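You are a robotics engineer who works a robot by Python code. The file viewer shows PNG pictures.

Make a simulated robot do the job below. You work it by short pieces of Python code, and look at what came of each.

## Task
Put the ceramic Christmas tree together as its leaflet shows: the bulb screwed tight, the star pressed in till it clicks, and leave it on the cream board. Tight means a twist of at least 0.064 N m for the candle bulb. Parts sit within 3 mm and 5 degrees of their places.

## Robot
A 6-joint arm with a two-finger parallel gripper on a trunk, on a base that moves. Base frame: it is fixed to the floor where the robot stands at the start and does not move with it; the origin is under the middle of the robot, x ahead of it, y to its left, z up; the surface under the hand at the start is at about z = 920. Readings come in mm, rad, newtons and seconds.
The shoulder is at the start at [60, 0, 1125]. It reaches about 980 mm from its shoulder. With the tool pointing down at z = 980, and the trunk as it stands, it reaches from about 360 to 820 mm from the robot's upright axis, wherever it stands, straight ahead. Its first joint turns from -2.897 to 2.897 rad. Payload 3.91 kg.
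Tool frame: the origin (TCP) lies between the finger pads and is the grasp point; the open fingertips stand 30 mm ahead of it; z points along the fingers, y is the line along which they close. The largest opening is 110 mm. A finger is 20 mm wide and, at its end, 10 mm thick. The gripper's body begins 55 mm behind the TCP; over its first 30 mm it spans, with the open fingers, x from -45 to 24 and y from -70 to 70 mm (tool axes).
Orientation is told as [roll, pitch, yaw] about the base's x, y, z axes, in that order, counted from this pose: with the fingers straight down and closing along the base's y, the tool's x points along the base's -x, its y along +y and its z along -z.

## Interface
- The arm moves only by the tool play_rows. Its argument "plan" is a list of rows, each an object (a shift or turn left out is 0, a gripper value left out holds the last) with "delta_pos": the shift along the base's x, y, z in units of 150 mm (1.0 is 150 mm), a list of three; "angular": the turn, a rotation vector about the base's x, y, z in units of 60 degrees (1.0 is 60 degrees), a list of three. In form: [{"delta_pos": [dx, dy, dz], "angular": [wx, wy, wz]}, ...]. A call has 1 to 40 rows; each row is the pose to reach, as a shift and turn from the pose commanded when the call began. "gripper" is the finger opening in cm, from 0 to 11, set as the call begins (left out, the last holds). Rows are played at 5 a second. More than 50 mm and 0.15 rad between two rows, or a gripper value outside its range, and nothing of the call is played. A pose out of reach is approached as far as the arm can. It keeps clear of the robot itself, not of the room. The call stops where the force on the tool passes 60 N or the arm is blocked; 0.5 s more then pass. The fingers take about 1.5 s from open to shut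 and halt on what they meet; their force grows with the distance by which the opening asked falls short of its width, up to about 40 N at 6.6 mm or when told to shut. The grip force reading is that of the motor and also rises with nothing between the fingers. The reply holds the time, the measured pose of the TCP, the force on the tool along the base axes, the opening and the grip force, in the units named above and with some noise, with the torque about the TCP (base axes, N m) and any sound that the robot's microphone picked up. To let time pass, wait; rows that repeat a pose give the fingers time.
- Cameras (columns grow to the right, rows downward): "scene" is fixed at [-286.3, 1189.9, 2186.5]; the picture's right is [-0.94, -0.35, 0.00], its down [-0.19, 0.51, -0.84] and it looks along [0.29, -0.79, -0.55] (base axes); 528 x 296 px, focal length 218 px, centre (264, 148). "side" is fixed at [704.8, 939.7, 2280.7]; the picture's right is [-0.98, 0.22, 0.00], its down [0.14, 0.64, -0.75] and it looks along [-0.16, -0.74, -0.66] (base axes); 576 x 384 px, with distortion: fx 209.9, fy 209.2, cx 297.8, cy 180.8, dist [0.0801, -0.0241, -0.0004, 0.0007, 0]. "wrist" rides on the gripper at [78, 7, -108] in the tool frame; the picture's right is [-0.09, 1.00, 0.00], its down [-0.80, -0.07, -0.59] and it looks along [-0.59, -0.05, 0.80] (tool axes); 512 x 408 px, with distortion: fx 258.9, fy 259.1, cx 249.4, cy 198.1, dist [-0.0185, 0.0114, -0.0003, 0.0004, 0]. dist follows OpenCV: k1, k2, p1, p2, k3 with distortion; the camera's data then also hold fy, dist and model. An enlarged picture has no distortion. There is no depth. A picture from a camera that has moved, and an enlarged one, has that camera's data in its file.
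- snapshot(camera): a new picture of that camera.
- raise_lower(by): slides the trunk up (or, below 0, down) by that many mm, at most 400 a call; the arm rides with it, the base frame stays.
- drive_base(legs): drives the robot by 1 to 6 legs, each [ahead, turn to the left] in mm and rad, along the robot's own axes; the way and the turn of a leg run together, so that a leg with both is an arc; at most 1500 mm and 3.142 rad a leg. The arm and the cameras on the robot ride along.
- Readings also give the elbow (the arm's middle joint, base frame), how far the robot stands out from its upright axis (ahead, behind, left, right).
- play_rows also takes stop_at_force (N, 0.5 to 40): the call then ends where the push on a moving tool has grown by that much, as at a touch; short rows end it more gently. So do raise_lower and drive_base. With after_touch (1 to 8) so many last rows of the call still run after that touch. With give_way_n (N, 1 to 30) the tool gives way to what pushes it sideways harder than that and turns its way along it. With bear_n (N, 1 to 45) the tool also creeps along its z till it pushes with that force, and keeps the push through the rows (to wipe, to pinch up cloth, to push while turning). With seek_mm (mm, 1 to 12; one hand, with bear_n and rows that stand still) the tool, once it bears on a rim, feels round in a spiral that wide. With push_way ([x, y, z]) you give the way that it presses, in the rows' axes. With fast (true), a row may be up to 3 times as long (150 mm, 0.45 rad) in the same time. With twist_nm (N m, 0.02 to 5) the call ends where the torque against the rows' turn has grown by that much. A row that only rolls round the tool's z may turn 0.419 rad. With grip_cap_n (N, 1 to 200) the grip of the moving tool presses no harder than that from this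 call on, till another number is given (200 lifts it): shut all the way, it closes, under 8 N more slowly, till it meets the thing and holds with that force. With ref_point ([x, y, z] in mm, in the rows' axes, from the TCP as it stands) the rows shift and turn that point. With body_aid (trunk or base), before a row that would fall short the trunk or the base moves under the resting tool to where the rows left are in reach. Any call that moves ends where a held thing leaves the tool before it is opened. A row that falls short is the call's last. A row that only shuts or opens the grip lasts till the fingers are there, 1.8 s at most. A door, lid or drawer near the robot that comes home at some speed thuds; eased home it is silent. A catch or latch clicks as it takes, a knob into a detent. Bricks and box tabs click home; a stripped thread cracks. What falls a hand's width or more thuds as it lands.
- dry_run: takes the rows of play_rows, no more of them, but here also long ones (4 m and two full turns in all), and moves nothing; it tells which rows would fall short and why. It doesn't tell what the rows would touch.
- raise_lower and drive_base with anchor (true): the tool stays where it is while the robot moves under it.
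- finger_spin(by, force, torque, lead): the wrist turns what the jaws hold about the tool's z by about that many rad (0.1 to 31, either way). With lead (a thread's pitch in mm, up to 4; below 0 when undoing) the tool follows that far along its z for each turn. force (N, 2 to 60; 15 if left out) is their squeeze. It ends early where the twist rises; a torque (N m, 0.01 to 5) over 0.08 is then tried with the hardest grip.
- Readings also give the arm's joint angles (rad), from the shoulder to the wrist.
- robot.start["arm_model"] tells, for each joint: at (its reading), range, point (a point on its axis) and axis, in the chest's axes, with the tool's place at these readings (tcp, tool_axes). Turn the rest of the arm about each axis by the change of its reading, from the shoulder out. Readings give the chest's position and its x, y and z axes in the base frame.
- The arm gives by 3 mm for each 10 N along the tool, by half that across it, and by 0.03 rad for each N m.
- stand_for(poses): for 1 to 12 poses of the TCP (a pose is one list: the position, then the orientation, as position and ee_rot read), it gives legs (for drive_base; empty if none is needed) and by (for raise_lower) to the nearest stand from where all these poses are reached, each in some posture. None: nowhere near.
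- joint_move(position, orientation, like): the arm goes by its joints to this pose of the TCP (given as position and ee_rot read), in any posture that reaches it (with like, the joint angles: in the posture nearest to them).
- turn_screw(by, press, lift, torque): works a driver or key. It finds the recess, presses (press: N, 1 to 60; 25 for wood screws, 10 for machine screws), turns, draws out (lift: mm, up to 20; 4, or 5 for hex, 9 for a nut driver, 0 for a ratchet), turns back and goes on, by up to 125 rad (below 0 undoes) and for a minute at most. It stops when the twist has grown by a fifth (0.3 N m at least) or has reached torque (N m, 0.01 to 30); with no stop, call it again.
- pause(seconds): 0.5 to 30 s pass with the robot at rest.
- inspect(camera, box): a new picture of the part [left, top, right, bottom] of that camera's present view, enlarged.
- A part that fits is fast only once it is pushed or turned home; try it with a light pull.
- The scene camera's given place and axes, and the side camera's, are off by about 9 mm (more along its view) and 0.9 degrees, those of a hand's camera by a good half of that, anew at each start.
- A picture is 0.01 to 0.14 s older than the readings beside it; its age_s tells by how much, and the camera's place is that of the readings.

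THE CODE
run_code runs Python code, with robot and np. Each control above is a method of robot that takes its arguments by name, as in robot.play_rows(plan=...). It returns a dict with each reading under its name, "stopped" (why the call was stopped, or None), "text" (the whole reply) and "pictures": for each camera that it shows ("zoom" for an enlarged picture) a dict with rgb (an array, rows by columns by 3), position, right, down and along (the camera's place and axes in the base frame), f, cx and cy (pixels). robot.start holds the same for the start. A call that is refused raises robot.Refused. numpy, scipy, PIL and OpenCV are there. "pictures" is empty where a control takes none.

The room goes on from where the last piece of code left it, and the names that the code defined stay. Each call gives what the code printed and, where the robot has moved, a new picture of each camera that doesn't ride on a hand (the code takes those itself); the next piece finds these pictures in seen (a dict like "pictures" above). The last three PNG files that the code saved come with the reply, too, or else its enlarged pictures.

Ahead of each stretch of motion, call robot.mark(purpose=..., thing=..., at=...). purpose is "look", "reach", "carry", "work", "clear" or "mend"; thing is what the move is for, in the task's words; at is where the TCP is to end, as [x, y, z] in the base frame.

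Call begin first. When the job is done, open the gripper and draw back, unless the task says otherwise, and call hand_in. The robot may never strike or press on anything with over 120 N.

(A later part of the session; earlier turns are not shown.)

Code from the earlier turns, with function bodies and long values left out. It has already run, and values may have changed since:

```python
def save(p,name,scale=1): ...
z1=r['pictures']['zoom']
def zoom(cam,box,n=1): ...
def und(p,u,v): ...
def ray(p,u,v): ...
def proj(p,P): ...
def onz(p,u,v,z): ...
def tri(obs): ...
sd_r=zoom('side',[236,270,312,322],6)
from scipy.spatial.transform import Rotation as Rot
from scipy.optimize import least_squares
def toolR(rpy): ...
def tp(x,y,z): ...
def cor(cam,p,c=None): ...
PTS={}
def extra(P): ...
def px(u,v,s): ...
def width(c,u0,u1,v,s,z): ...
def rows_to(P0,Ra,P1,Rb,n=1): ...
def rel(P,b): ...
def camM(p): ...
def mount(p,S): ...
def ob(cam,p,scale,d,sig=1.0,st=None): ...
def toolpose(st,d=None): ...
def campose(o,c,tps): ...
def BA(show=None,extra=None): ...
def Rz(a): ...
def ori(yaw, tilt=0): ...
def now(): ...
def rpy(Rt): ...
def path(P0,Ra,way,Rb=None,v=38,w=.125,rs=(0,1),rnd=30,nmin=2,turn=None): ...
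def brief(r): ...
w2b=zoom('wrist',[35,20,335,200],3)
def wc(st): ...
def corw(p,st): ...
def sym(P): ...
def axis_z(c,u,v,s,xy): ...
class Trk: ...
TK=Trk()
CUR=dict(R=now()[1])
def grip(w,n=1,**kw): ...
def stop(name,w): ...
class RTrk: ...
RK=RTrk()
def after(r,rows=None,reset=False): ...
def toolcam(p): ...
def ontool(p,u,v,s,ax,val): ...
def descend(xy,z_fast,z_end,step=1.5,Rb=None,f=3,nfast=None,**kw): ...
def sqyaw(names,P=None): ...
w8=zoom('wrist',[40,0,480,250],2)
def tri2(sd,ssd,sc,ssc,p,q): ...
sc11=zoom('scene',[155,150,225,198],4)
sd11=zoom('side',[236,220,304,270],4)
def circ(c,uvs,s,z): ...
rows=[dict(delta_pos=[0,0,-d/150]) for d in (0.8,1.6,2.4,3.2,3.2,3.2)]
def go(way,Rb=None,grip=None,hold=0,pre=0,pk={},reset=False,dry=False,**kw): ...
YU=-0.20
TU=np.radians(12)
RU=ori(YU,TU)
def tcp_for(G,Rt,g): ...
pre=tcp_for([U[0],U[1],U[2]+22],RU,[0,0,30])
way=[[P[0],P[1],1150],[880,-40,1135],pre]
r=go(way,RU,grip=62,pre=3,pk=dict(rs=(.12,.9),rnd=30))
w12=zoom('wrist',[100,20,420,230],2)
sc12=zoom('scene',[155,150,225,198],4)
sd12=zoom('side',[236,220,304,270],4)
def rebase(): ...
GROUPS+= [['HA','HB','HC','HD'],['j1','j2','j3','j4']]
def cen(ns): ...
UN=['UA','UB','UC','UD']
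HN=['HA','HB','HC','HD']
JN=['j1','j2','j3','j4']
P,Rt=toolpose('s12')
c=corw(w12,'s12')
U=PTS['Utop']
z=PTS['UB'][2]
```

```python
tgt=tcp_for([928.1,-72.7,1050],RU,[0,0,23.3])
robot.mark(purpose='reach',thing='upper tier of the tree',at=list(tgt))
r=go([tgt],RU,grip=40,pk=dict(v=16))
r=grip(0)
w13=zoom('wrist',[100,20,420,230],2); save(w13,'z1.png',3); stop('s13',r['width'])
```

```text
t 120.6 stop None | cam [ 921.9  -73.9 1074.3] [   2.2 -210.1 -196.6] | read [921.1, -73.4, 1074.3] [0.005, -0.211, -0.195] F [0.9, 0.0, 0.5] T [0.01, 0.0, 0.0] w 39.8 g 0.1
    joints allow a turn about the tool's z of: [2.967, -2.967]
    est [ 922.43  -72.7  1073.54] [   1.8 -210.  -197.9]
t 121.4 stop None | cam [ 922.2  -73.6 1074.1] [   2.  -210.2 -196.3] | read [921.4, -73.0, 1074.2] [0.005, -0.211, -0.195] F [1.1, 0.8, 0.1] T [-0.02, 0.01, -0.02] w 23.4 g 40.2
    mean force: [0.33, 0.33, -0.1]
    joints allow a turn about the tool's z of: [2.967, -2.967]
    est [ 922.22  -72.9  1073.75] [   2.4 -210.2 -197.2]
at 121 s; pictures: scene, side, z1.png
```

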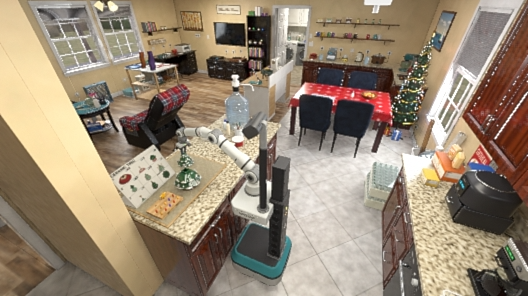

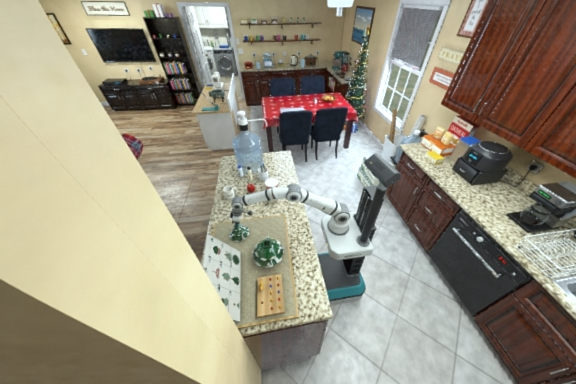

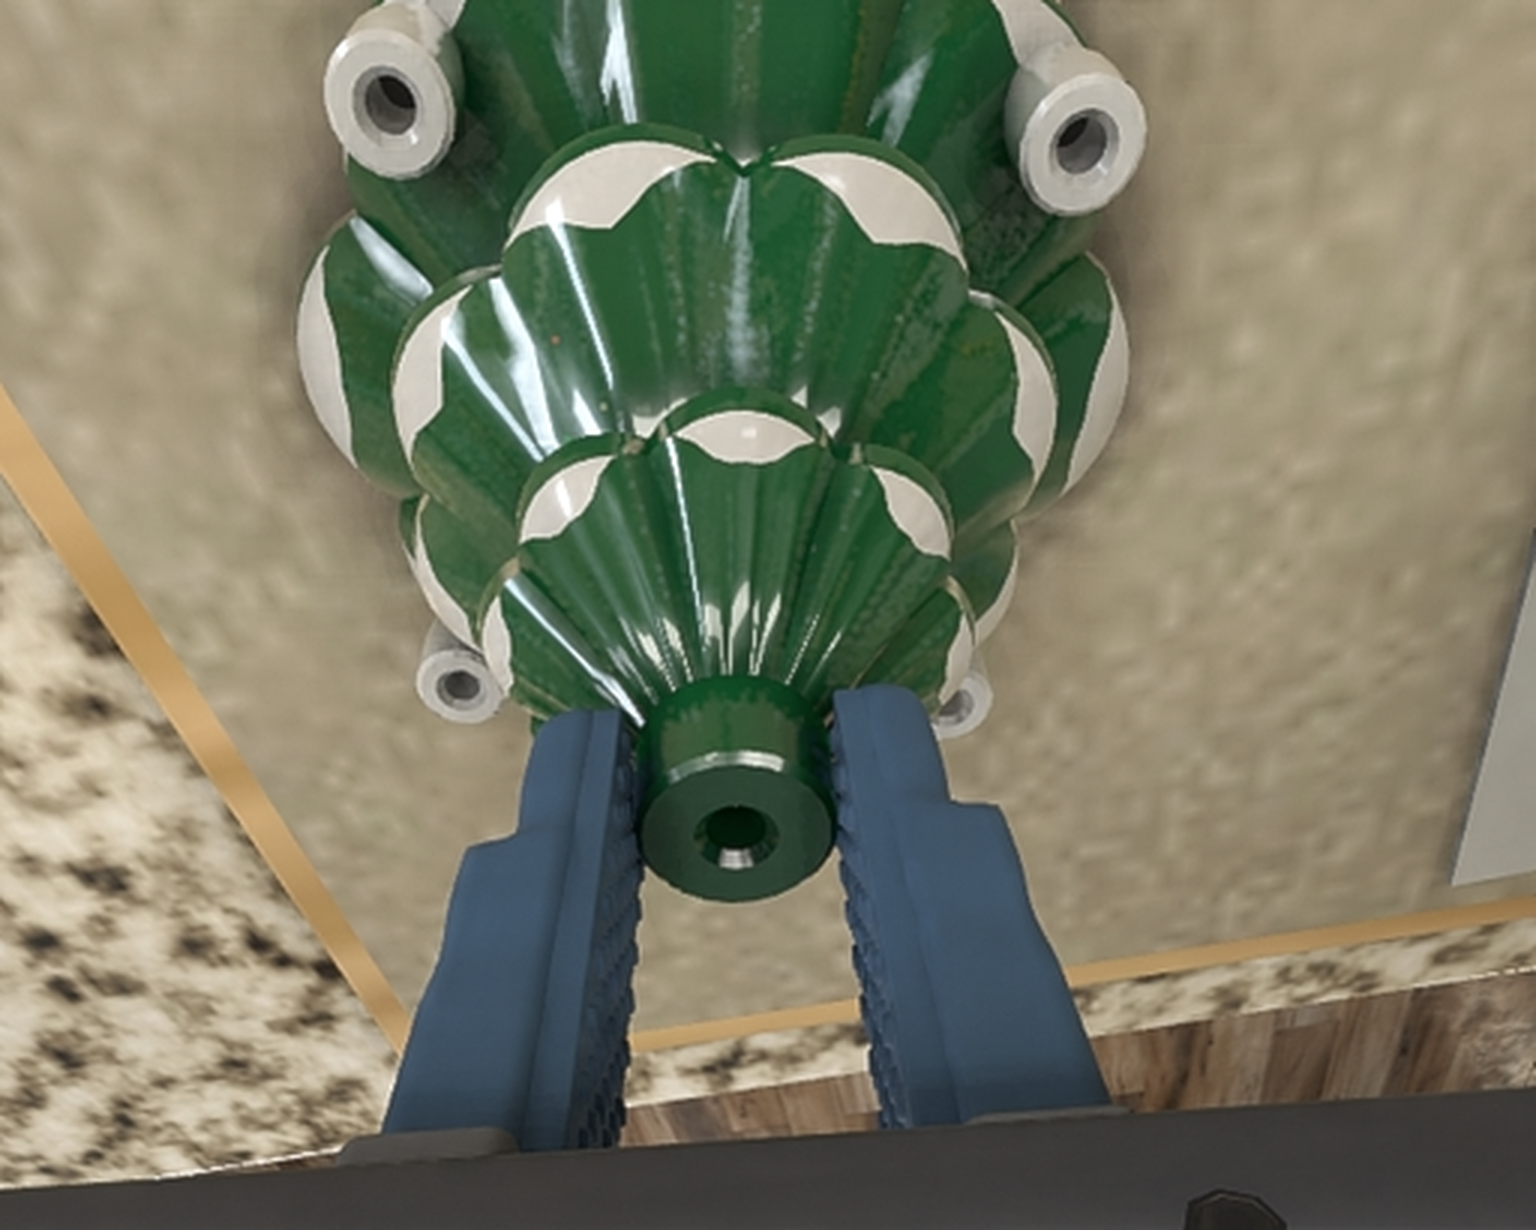

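```python
def pnp_tool(p,s,model,uvs,R_0,t_0):
    c=toolcam(p); uv=np.array([px(u,v,s) for u,v in uvs]); model=np.array(model,float)
    f=lambda x:(proj(c,model@(Rot.from_rotvec(x[3:]).as_matrix()@R_0).T+t_0+x[:3])-uv).ravel()
    S=least_squares(f,np.zeros(6),x_scale=[1,1,1,.01,.01,.01]); print('pnp res',np.abs(S.fun).max().round(2),'d',S.x[:3],S.x[3:]*1000)
    return Rot.from_rotvec(S.x[3:]).as_matrix()@R_0,t_0+S.x[:3]
rU=np.mean([np.linalg.norm(PTS[n]-cen(UN)) for n in UN]); hU=PTS['Utop'][2]-cen(UN)[2]; print(rU,hU)
MU=[[0,0,hU],[rU,0,0],[0,rU,0],[-rU,0,0],[0,-rU,0]]
P,Rt=TK.pos(),CUR['R']
Ro,to=pnp_tool(w13,3,[MU[0],MU[2],MU[3],MU[4]],[(737,835),(1083,143),(389,104),(458,685)],Rt.T@Rz(sqyaw(UN)),Rt.T@(cen(UN)-P))
print('object in world',P+Rt@to,Rot.from_matrix(Rt@Ro).as_euler('xyz'))
TC=(cen(HN)+cen(JN))/2; YB=-0.069
RP=Rz(YB+np.pi/4-sqyaw(UN))@Rt
goal=np.array([TC[0],TC[1],cen(UN)[2]+137+26]); tgt=goal-RP@to; print(tgt)
way=[[P[0],P[1],P[2]+45],[850,-50,1250],[760,120,1250],tgt]
go(way,RP,dry=True,pk=dict(v=28,rs=(.2,.9),rnd=50))
robot.mark(purpose='carry',thing='upper tier of the tree',at=list(tgt))
r=go(way,RP,pk=dict(v=28,rs=(.2,.9),rnd=50)); stop('s14',r['width'])
w14=zoom('wrist',[100,20,420,230],2); save(w14,'z1.png',3)
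sc14=zoom('scene',[152,140,222,192],4); save(sc14,'z2.png',3)
sd14=zoom('side',[234,214,304,270],4); save(sd14,'z3.png',2.5)
```

```text
65.99851473837468 88.40445123971108
pnp res 0.64 d [ 0.4  -0.71  0.4 ] [-4.76 10.08  2.49]
object in world [927.34 -73.32 967.16] [0.01 0.   0.45]
[ 728.45  152.26 1237.22]
18 every row is in reach
t 125.5 stop None | cam [ 730.6  152.1 1239.4] [   0.  -209.9   69.1] | read [729.7, 152.4, 1239.1] [0.002, -0.212, 0.068] F [-0.2, 0.1, -3.0] T [0.01, 0.02, 0.01] w 23.4 g 40.2
    joints allow a turn about the tool's z of: [2.793, -3.142]
    est [ 728.87  152.26 1237.73] [   2.  -210.4   69.9]
at 125 s; pictures: scene, side, z1.png, z2.png, z3.png
```

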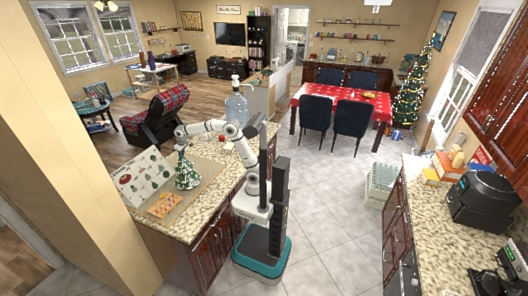

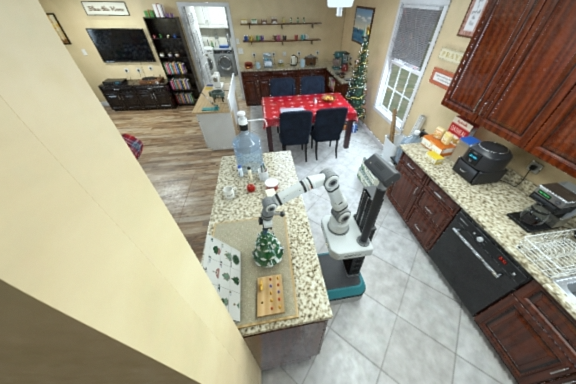

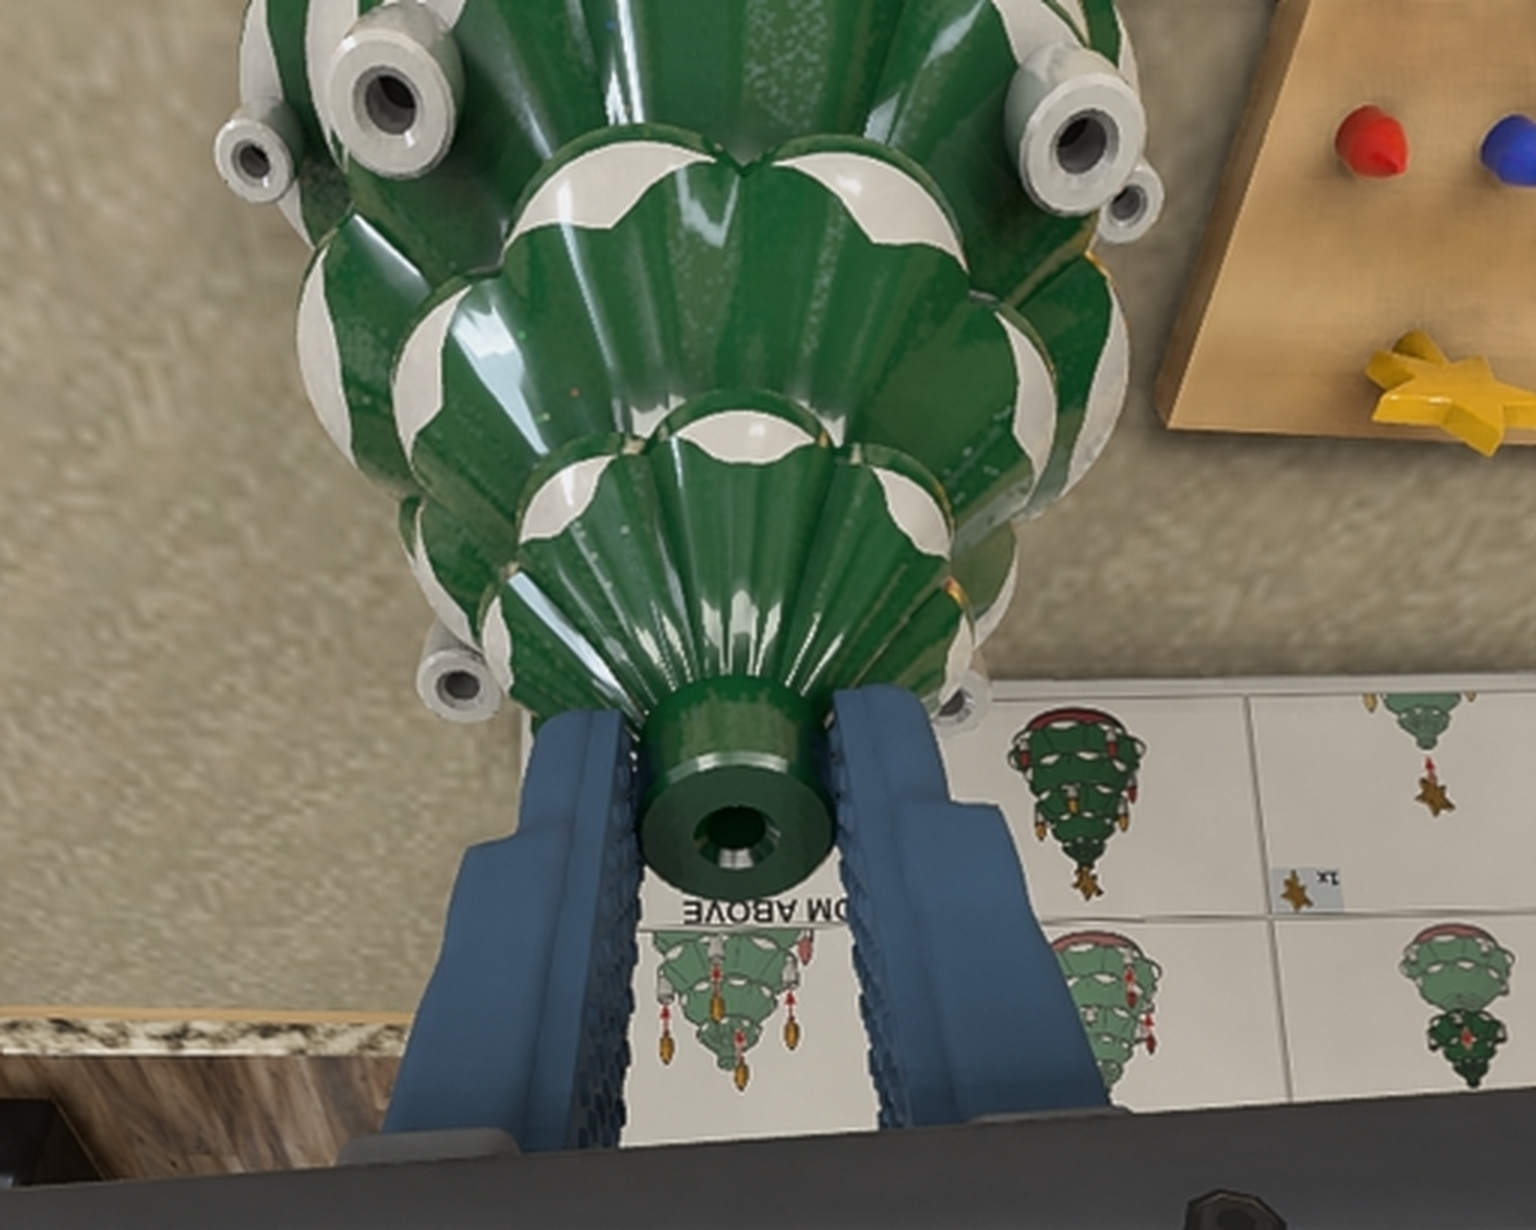

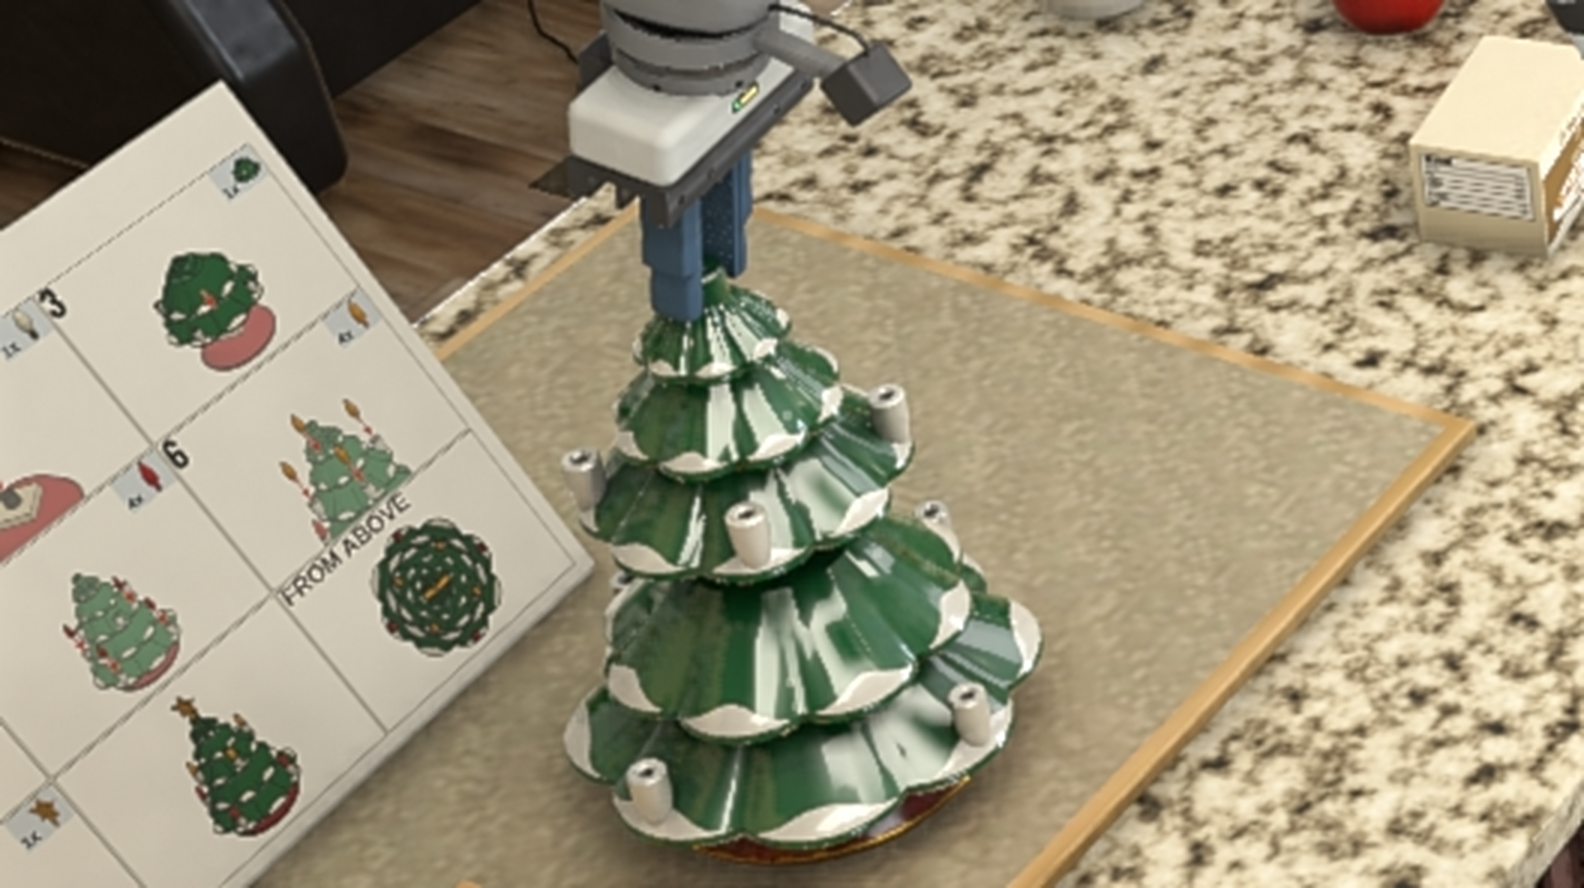

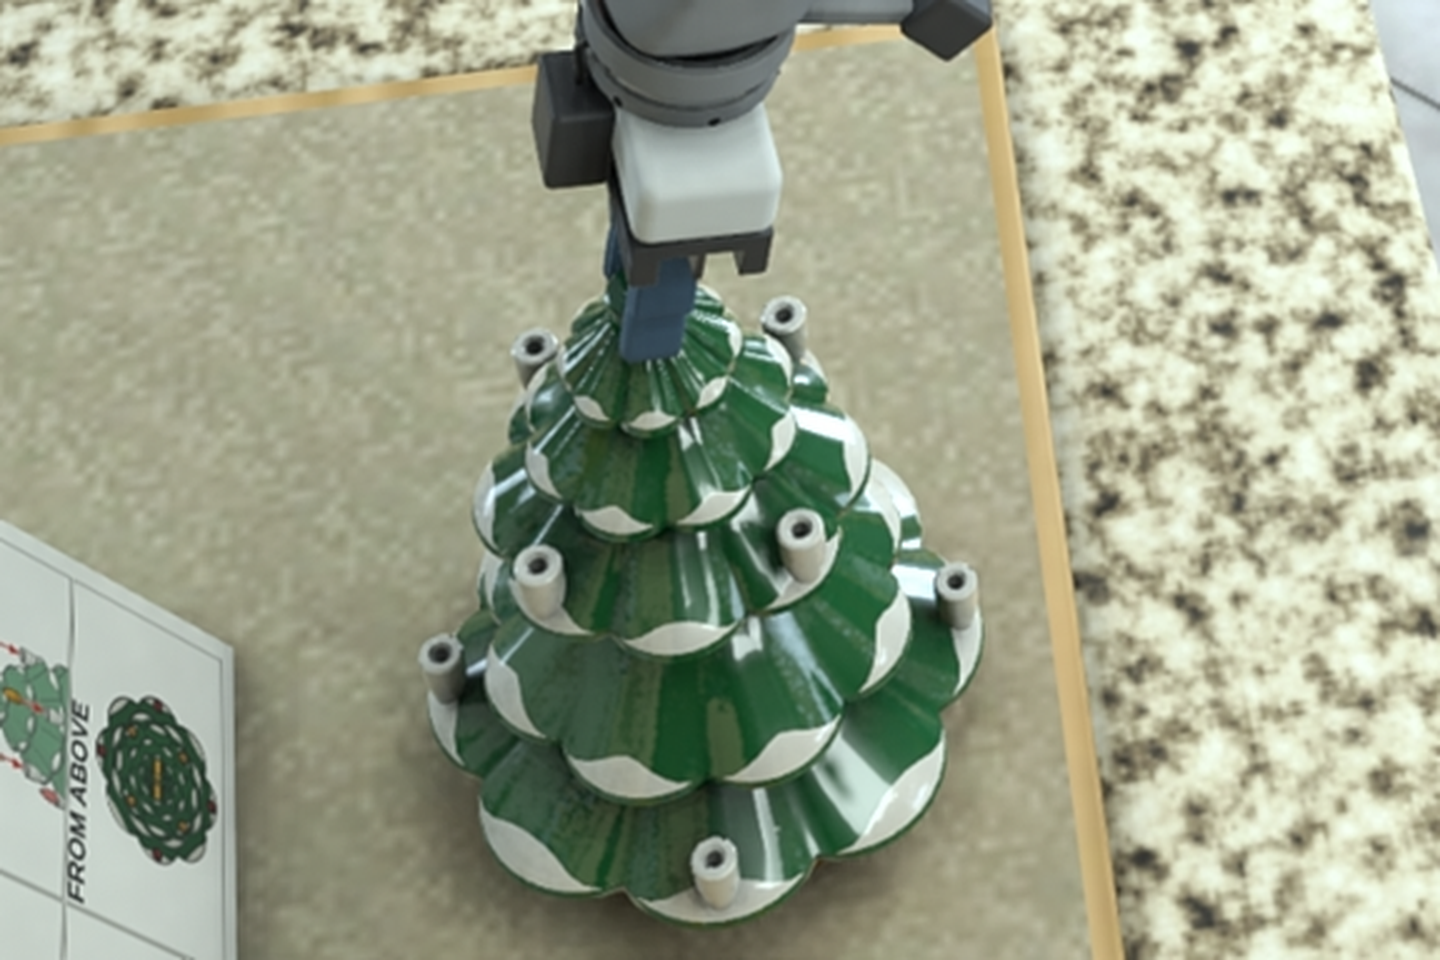

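```python
rebase(); stop('s14',23.4)
ob('side',sd14,2.5,dict(hA=(538,564),hB=(800,528),hC=(785,314),hD=(535,347)),.7)
ob('scene',sc14,3,dict(hA=(581,460),hB=(745,517),hC=(886,397)),.7)
ob('wrist',w14,3,dict(hB=(1083,143),hC=(389,104),hD=(458,685),HD=(251,159),HB=(1128,204),t1=(1168,428)),.7,'s14')
hN=['hA','hB','hC','hD']; GROUPS.append(hN)
BA(['sock','hA','hB','hC','hD','HA','HB','HC','HD','t1'],sym)
print(cen(hN),sqyaw(hN)-np.pi/4,cen(HN),sqyaw(HN),cen(JN),sqyaw(JN)-np.pi/4)
```

```text
scene [8.56 0.83 0.7 ] [-0.98  0.49  0.19]
side [ -2.99   0.2  -12.76] [0.12 0.38 0.37]
wrist [-2.52  2.74  6.72] [-0.46  0.27  0.14]
{'s2': ([-0.6, -0.5, -0.0], [-0.3, 0.5, -0.4]), 's3': ([0.1, 0.3, -0.0], [0.0, 0.1, -0.1]), 's5': ([0.1, -0.0, 0.1], [-0.1, 0.1, -0.0]), 's8': ([0.1, 0.1, -0.1], [0.2, -0.6, -0.2])}
sock [733.29 152.17 996.86] sd [0.5 0.4 0.9] [0.5, 1.4, 0.1, 0.7]
hA [ 785.43  196.61 1131.9 ] sd [0.7 0.8 0.8] [0.3, 0.4]
hB [ 692.32  203.85 1131.92] sd [0.4 0.4 0.8] [1.1, 0.9, 0.2]
hC [ 685.6   110.48 1131.86] sd [0.5 0.5 0.8] [1.0, 0.8, 0.4]
hD [ 778.44  103.44 1131.83] sd [0.6 0.6 0.8] [0.9, 0.4]
HA [ 833.64  145.4  1005.54] sd [0.7 0.9 1. ] [0.2, 0.9]
HB [ 740.46  252.24 1005.52] sd [0.5 0.6 0.9] [0.3, 0.8, 0.4]
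HC [ 633.84  159.46 1005.52] sd [0.7 0.8 1. ] [0.1, 0.2]
HD [ 726.43   51.92 1005.48] sd [0.6 0.8 1. ] [0.5, 0.5, 0.3]
t1 [820.08 296.37 952.11] sd [0.6 0.6 0.8] [0.6, 0.4, 0.6, 0.3, 0.1]
[ 735.45  153.59 1131.88] -0.0750260849354012 [ 733.59  152.25 1005.51] -0.07008998985255276 [ 733.56  153.21 1081.62] -0.06587966553814018
at 125 s; pictures: none, as the robot has not moved
```

```python
P=TK.pos(); xy=[P[0]-1.8,P[1]-1.0]; print(P)
robot.mark(purpose='carry',thing='upper tier of the tree',at=[xy[0],xy[1],P[2]-28])
r=descend(xy,P[2]-11,P[2]-34,1.5,Rz(0.006)@CUR['R'],f=5,nfast=4)
w15=zoom('wrist',[100,20,420,230],2); save(w15,'z1.png',3)
sc15=zoom('scene',[152,140,222,192],4); save(sc15,'z2.png',3)
```

```text
[ 730.16  152.27 1239.24]
t 129.8 stop stopped in row 19: the force on the tool changed by as much as was asked; the commanded pose now lies on the row's line, as far along as the tool got | cam [ 725.7  150.1 1207.7] [   1.7 -207.5   77.2] | read [726.9, 151.2, 1209.0] [-0.001, -0.208, 0.077] F [0.4, -0.3, -2.2] T [-0.05, 0.08, 0.0] w 23.4 g 39.9
    joints allow a turn about the tool's z of: [2.793, -3.142]
    stopped in row 19: the force on the tool changed by as much as was asked; the commanded pose now lies on the row's line, as far along as the tool got
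    est [ 726.29  150.65 1208.37] [   0.4 -207.8   77.1]
at 130 s; pictures: scene, side, z1.png, z2.png
```

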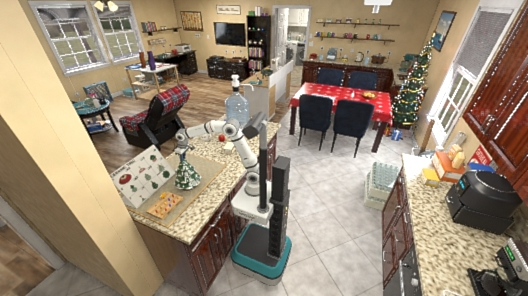

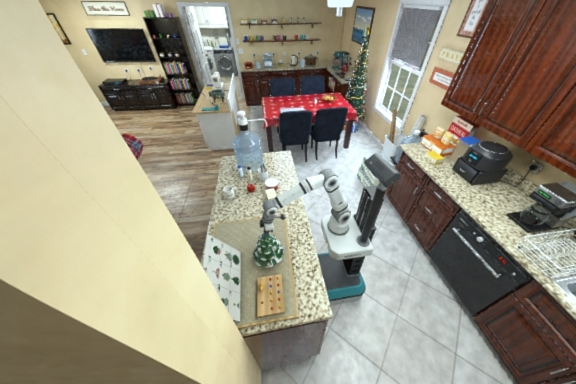

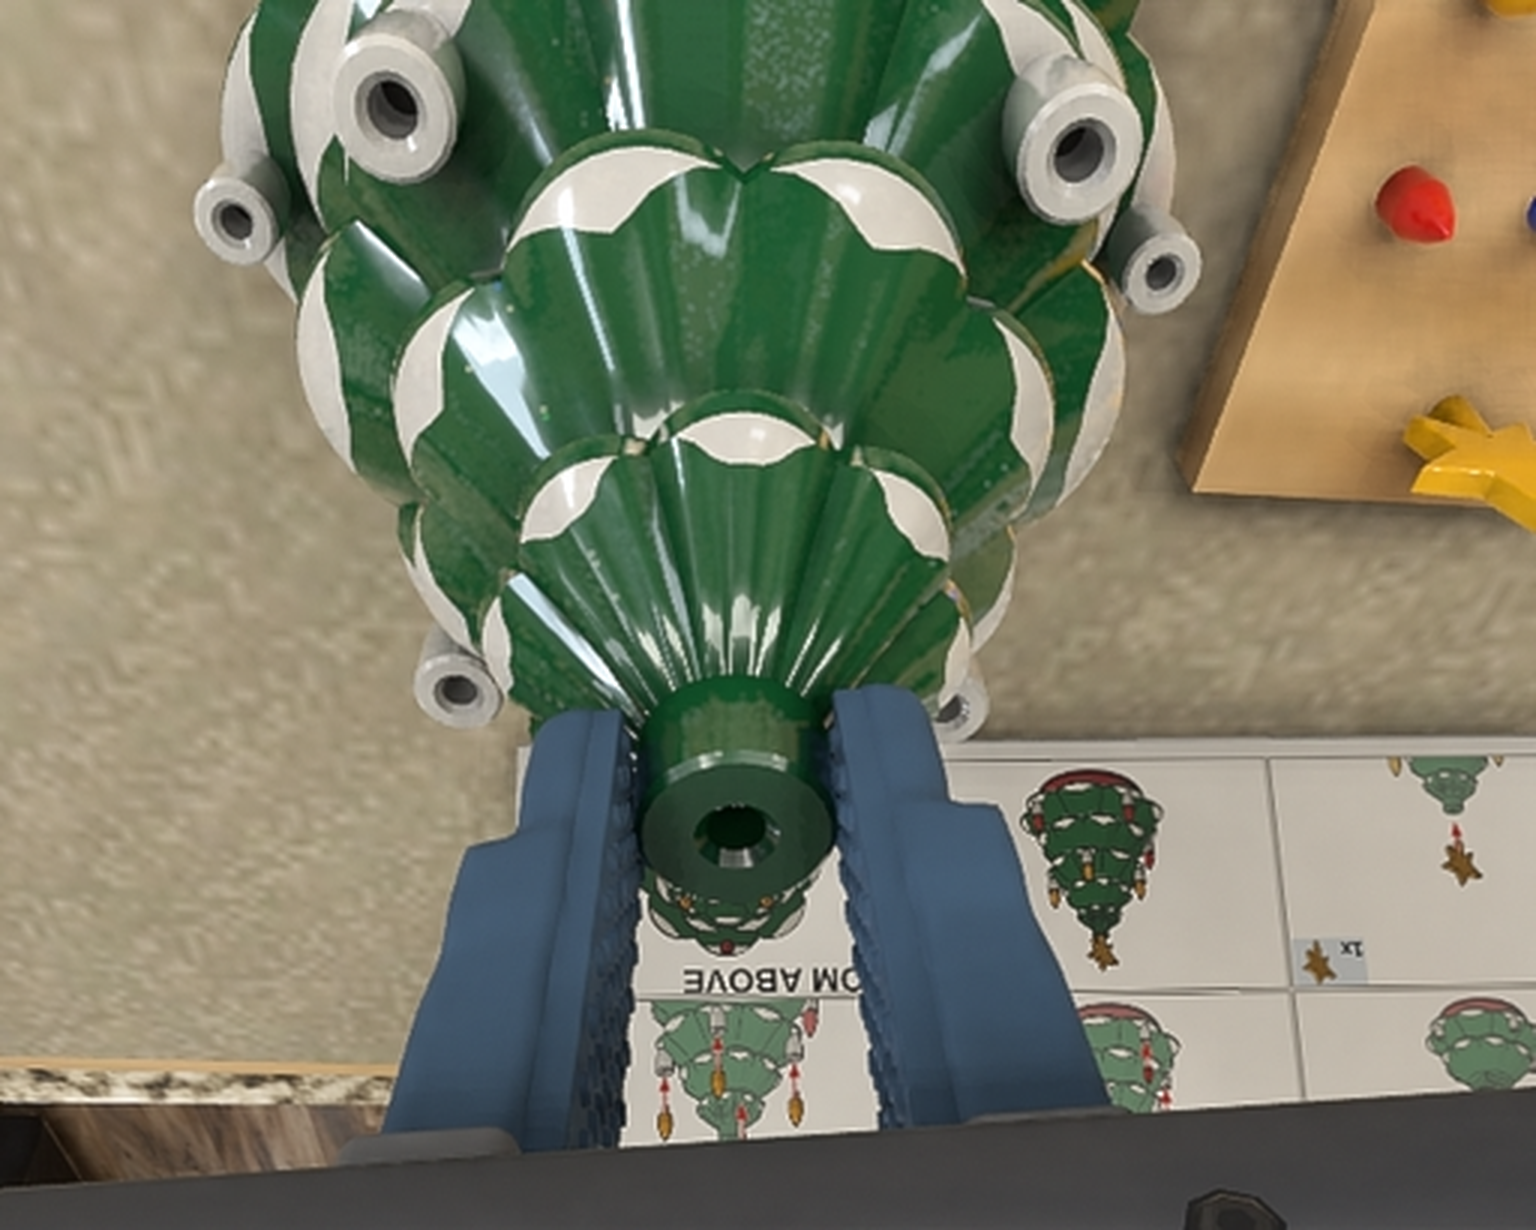

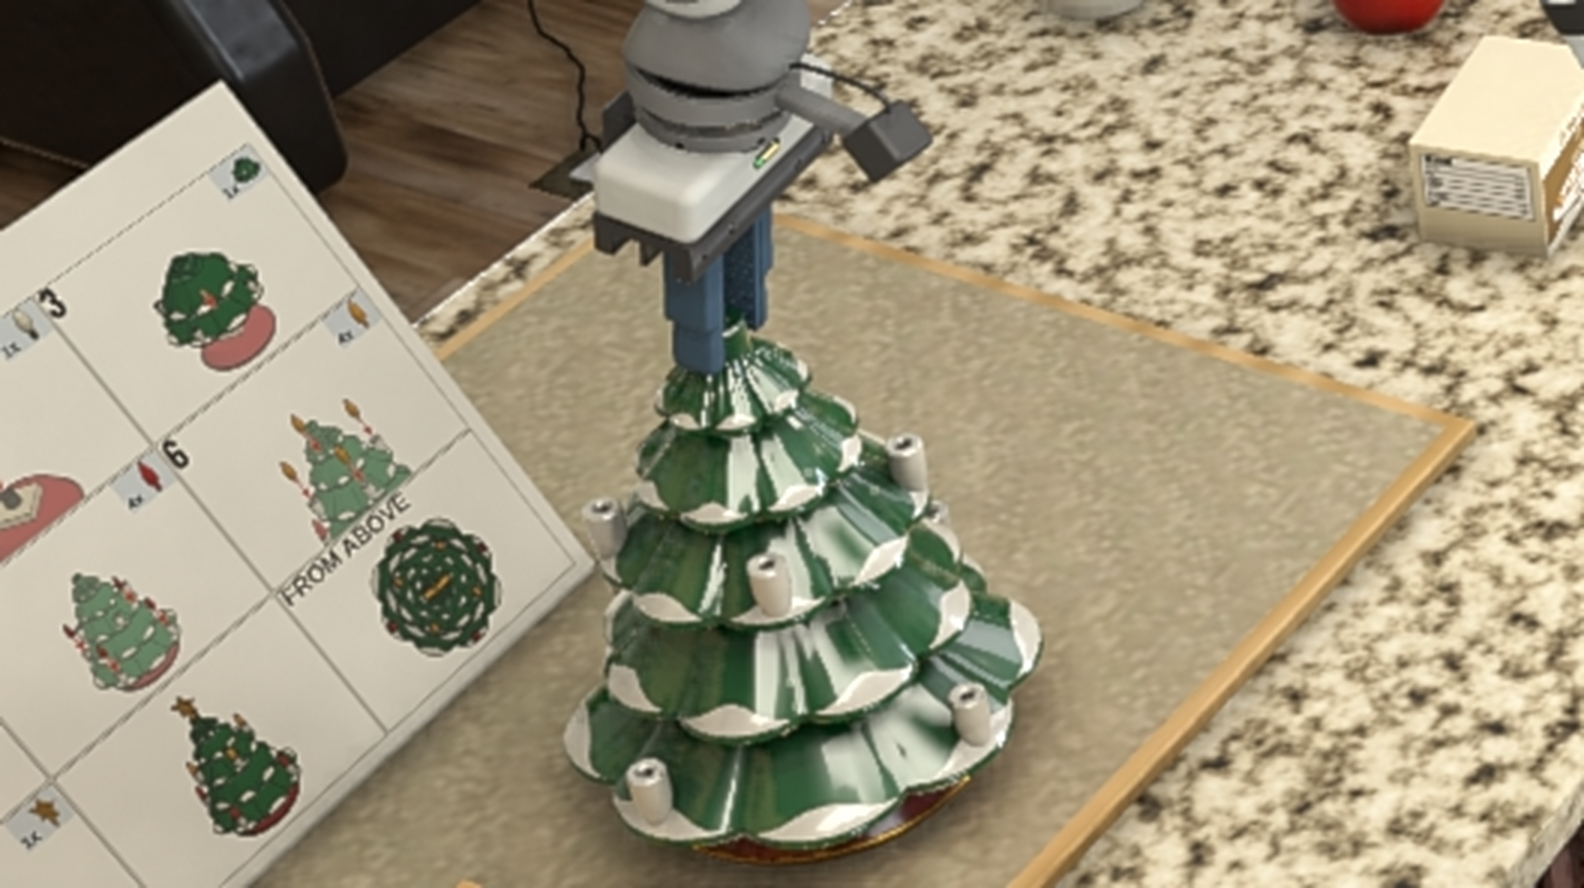

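```python
def onaz(c,u,v,s,C,az):
    o,d=ray(c,*px(u,v,s)); n=np.array([-np.sin(az),np.cos(az),0]); t=((np.array(C)-o)@n)/(d@n); Q=o+t*d
    return np.array([np.hypot(*(Q[:2]-C[:2])),Q[2]-C[2]]).round(1)
D=np.radians
c=corw(w12,'s12'); C=cen(UN); a0=sqyaw(UN)
print('upper: notch',onaz(c,521,204,3,C,a0+D(180)),onaz(c,944,221,3,C,a0+D(90)),'snow peak',onaz(c,470,328,3,C,a0+D(202.5)),onaz(c,988,345,3,C,a0+D(67.5)),'rim',onaz(c,426,290,3,C,a0+D(202.5)),onaz(c,1027,312,3,C,a0+D(67.5)))
print('upper 1st skirt rim',onaz(c,332,285,3,C,a0+D(225)),onaz(c,1097,300,3,C,a0+D(45)),'3rd',onaz(c,506,530,3,C,a0+D(225)),onaz(c,948,530,3,C,a0+D(45)))
c=corw(w8,'s8'); C=cen(['LA','LB','LC','LD']); a0=sqyaw(['LA','LB','LC','LD'])
print('lower: notch',onaz(c,470,212,3,C,a0+D(225)),onaz(c,995,157,3,C,a0+D(135)),'rim',onaz(c,384,325,3,C,a0+D(247.5)),onaz(c,1100,268,3,C,a0+D(112.5)))
c=cor('side',sd12); C=cen(HN); a0=sqyaw(HN)
print('lower side: notch',onaz(c,521,718,2.5,C,a0+D(45)),onaz(c,838,670,2.5,C,a0+D(135)),'rim',onaz(c,437,650,2.5,C,a0+D(22.5)),onaz(c,913,600,2.5,C,a0+D(157.5)))
c=corw(w2b,'s2'); L=PTS['R1']; print('light: tip',L[2]-PTS['t1'][2],'widest ring',axis_z(c,166,384,3,L[:2]),'base',axis_z(c,205,368,3,L[:2]))
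sl=zoom('scene',[160,193,184,207],6); save(sl,'z1.png',3)
```

```text
upper: notch [45.  13.6] [45.4 13.8] snow peak [43.5 20.9] [44.4 20.5] rim [51.3 14.7] [51.7 14.2]
upper 1st skirt rim [ 75.3 -39.3] [ 78.9 -47.8] 3rd [33.2 51.2] [33.9 47.1]
lower: notch [74.3 20.2] [75.2 26.5] rim [84.8 17. ] [82.8 27. ]
lower side: notch [76.  14.6] [74.  13.7] rim [86.1 28.9] [86.3 18.4]
light: tip 28.67794790591313 widest ring [742.24 327.57 963.95] base [741.93 327.54 954.3 ]
at 130 s; pictures: z1.png
```

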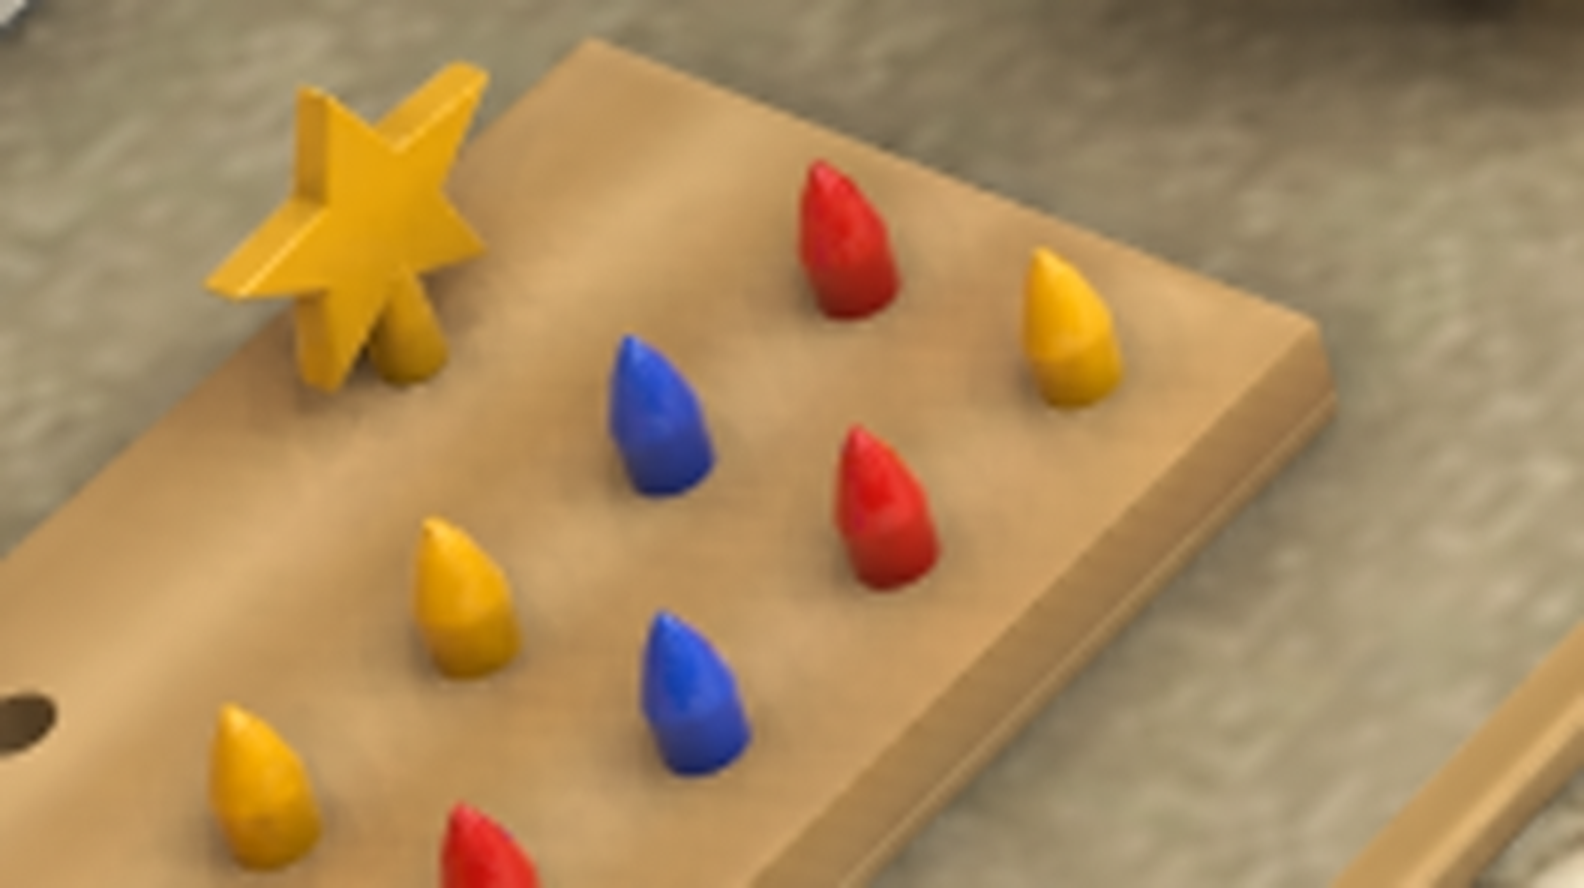

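```python
sdl=zoom('side',[196,222,256,262],2)
print('leaflet top',tri([(cor('scene',sc14),*px(220,82,3)),(cor('side',z1),153,97)]),'bottom far',onz(cor('side',sd_r),*px(93,940,2.5),937))
LT=tri([(cor('scene',sc14),*px(220,82,3)),(cor('side',z1),153,97)])[0]; LB0=np.array([923.1,80,937.2])
TCx=np.array([733.6,152.5])
prof=np.array([[932,86],[965,114],[985,112],[1008,109],[1035,108],[1037,80],[1060,60],[1064,79],[1080,79],[1102,75],[1131,72],[1133,44],[1150,36],[1176,13],[1191,12],[1191.1,0]])
prof_near=np.array([[932,86],[965,114],[985,100],[1010,76],[1020,87],[1028,85],[1060,48],[1064,79],[1075,76],[1102,52],[1116,52],[1122,50],[1145,30],[1150,35],[1176,13],[1191,12],[1191.1,0]])
def dense(pr): return np.concatenate([np.linspace(pr[i],pr[i+1],12) for i in range(len(pr)-1)])
PD=dense(prof_near)
def box(x,y,z,st=8):
    g=[np.linspace(a,b,max(2,int(abs(b-a)/st)+1)) for a,b in(x,y,z)]; Q=np.stack(np.meshgrid(*g,indexing='ij'),-1); m=np.ones(Q.shape[:3],bool); m[1:-1,1:-1,1:-1]=False; return Q[m]
BODY=np.concatenate([box((-24,24),(-70,70),(-105,-55)),box((-45,-24),(-28,28),(-115,-55)),box((68,108),(-12,28),(-140,-98)),box((-38,38),(-38,38),(-170,-105),12),box((38,70),(0,14),(-135,-118))])
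def fingers(w): return np.concatenate([box((-10,10),(s*w/2,s*(w/2+10)),(15,30),4) for s in(1,-1)]+[box((-10,10),(s*w/2,s*(w/2+16)),(-55,15),6) for s in(1,-1)])
PILLARS={}   # name: (x,y,z0,z1,r)
def setpillars():
    for n in ['R1','R2','R3','R4','A1','A2','A3','A4','B1','B2']: PILLARS[n]=(*PTS[n][:2],952,981,7)
    for k in range(4):
        a=YB+k*np.pi/2; PILLARS['H%d'%k]=(TCx[0]+100*np.cos(a),TCx[1]+100*np.sin(a),975,1035,8.5)
        a+=np.pi/4; PILLARS['h%d'%k]=(TCx[0]+66*np.cos(a),TCx[1]+66*np.sin(a),1075,1131,8.5)
    for i,dy in enumerate((-24,-12,0,12,24)): PILLARS['star%d'%i]=(798+dy*.07,363+dy,952,1012 if dy==0 else 1000,7)
setpillars()
def dist(Q,skip=()):
    r=np.hypot(Q[:,0]-TCx[0],Q[:,1]-TCx[1]); d=np.hypot(r[:,None]-PD[:,1],Q[:,2:3]-PD[:,0]).min(1)
    ins=r<np.interp(Q[:,2],prof_near[:,0],prof_near[:,1],right=0); out={'tree':np.where(ins,-d,d).min()}
    for n,(x,y,z0,z1,rr) in PILLARS.items():
        if n not in skip: out[n]=np.hypot(np.maximum(0,np.hypot(Q[:,0]-x,Q[:,1]-y)-rr),np.maximum(0,Q[:,2]-z1)).min()
    e=np.array([np.cos(YB),np.sin(YB),0]); u=(Q-LB0)@e; v=Q[:,2]-LB0[2]; ut,vt=(LT-LB0)@e,LT[2]-LB0[2]; t=np.clip((u*ut+v*vt)/(ut*ut+vt*vt),0,1)
    out['leaflet']=np.hypot(np.hypot(u-t*ut,v-t*vt),np.maximum(0,65-Q[:,1])).min()
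    return out
SH=np.array([188.7,49.6,1126.2])
def arm(P,Rt):
    W=P-205*Rt[:,2]; d=W-SH; L=np.linalg.norm(d); a,b=401.9,371.9
    if L>a+b: return W,None,L
    x=(a*a-b*b+L*L)/(2*L); h=np.sqrt(a*a-x*x); e=d/L; up=np.array([0,0,1.])-e*e[2]; up/=np.linalg.norm(up)
    return W,SH+e*x+up*h,L
def clear(P,Rt,w,skip=(),held=None):
    res={}
    for nm,Q in (('body',BODY),('fing',fingers(w)))+((('held',held),) if held is not None else ()):
        for k,v in dist(P+Q@Rt.T,skip).items(): res[nm+'-'+k]=v
    W,E,L=arm(P,Rt)
    if E is not None:
        for k,v in dist(np.linspace(E,W,25),skip).items(): res['arm-'+k]=v-48
    return res,L
def worst(res,n=3): return [(k,round(float(v))) for k,v in sorted(res.items(),key=lambda t:t[1])[:n]]
TL=np.radians(18); GL=np.array([0,0,25.]); ZG=8.5
plan=[('R1',-0.85,'H1'),('R2',-0.85,'H2'),('R4',0.7,'H3'),('R3',2.2,'H0'),('A3',2.5,'h3'),('A4',1.5,'h2'),('A2',-0.07,'h1'),('A1',-1.64,'h0')]
YH={'H0':2.95,'H1':YB-np.pi/2,'H2':YB,'H3':YB+np.pi/2,'h0':YB-3*np.pi/4,'h1':YB-np.pi/4,'h2':YB+np.pi/4,'h3':YB+3*np.pi/4}
for n,y,h in plan:
    Rt=ori(y,TL); res,L=clear(tcp_for([*PTS[n][:2],952+ZG],Rt,GL),Rt,26,[n]); print(n,round(L),worst(res))
    Rt=ori(YH[h],TL); res,L=clear(tcp_for([*PILLARS[h][:2],(1005.5 if h[0]=='H' else 1101)+ZG],Rt,GL),Rt,24,[h]); print('   ',h,round(L),worst(res,4))
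```

```text
leaflet top (array([1075.93,   78.77, 1194.44]), [2.2, 2.2]) bottom far [929.6  499.55 937.  ]
R1 608 [('fing-B1', 4), ('fing-A1', 8), ('fing-star0', 21)]
    H1 629 [('fing-tree', 5), ('body-tree', 24), ('body-h1', 31), ('body-h0', 31)]
R2 599 [('fing-B2', 5), ('fing-A1', 11), ('fing-B1', 16)]
    H2 406 [('fing-tree', 5), ('body-tree', 24), ('body-h1', 31), ('body-h2', 31)]
R4 646 [('fing-A3', 5), ('fing-A4', 8), ('fing-R3', 36)]
    H3 548 [('fing-tree', 5), ('body-tree', 24), ('body-h3', 31), ('body-h2', 31)]
R3 659 [('fing-B2', 7), ('fing-A3', 7), ('fing-A4', 12)]
    H0 727 [('fing-tree', 4), ('body-tree', 23), ('body-h3', 30), ('arm-tree', 33)]
A3 716 [('fing-A2', 0), ('fing-R4', 9), ('fing-R3', 21)]
    h3 666 [('fing-tree', 4), ('body-tree', 37), ('fing-h0', 62), ('fing-h2', 62)]
A4 637 [('fing-R4', 9), ('fing-R3', 18), ('fing-A3', 21)]
    h2 486 [('fing-tree', 4), ('body-tree', 37), ('fing-h1', 62), ('fing-h3', 62)]
A2 611 [('fing-A3', 4), ('fing-B1', 4), ('fing-R2', 22)]
    h1 539 [('fing-tree', 4), ('body-tree', 37), ('fing-h2', 62), ('fing-h0', 62)]
A1 625 [('fing-R1', 9), ('fing-R2', 18), ('fing-B1', 20)]
    h0 706 [('fing-tree', 4), ('body-tree', 37), ('fing-h1', 62), ('fing-h3', 62)]
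at 130 s; pictures: 285_zoom.png, 286_zoom.png
```

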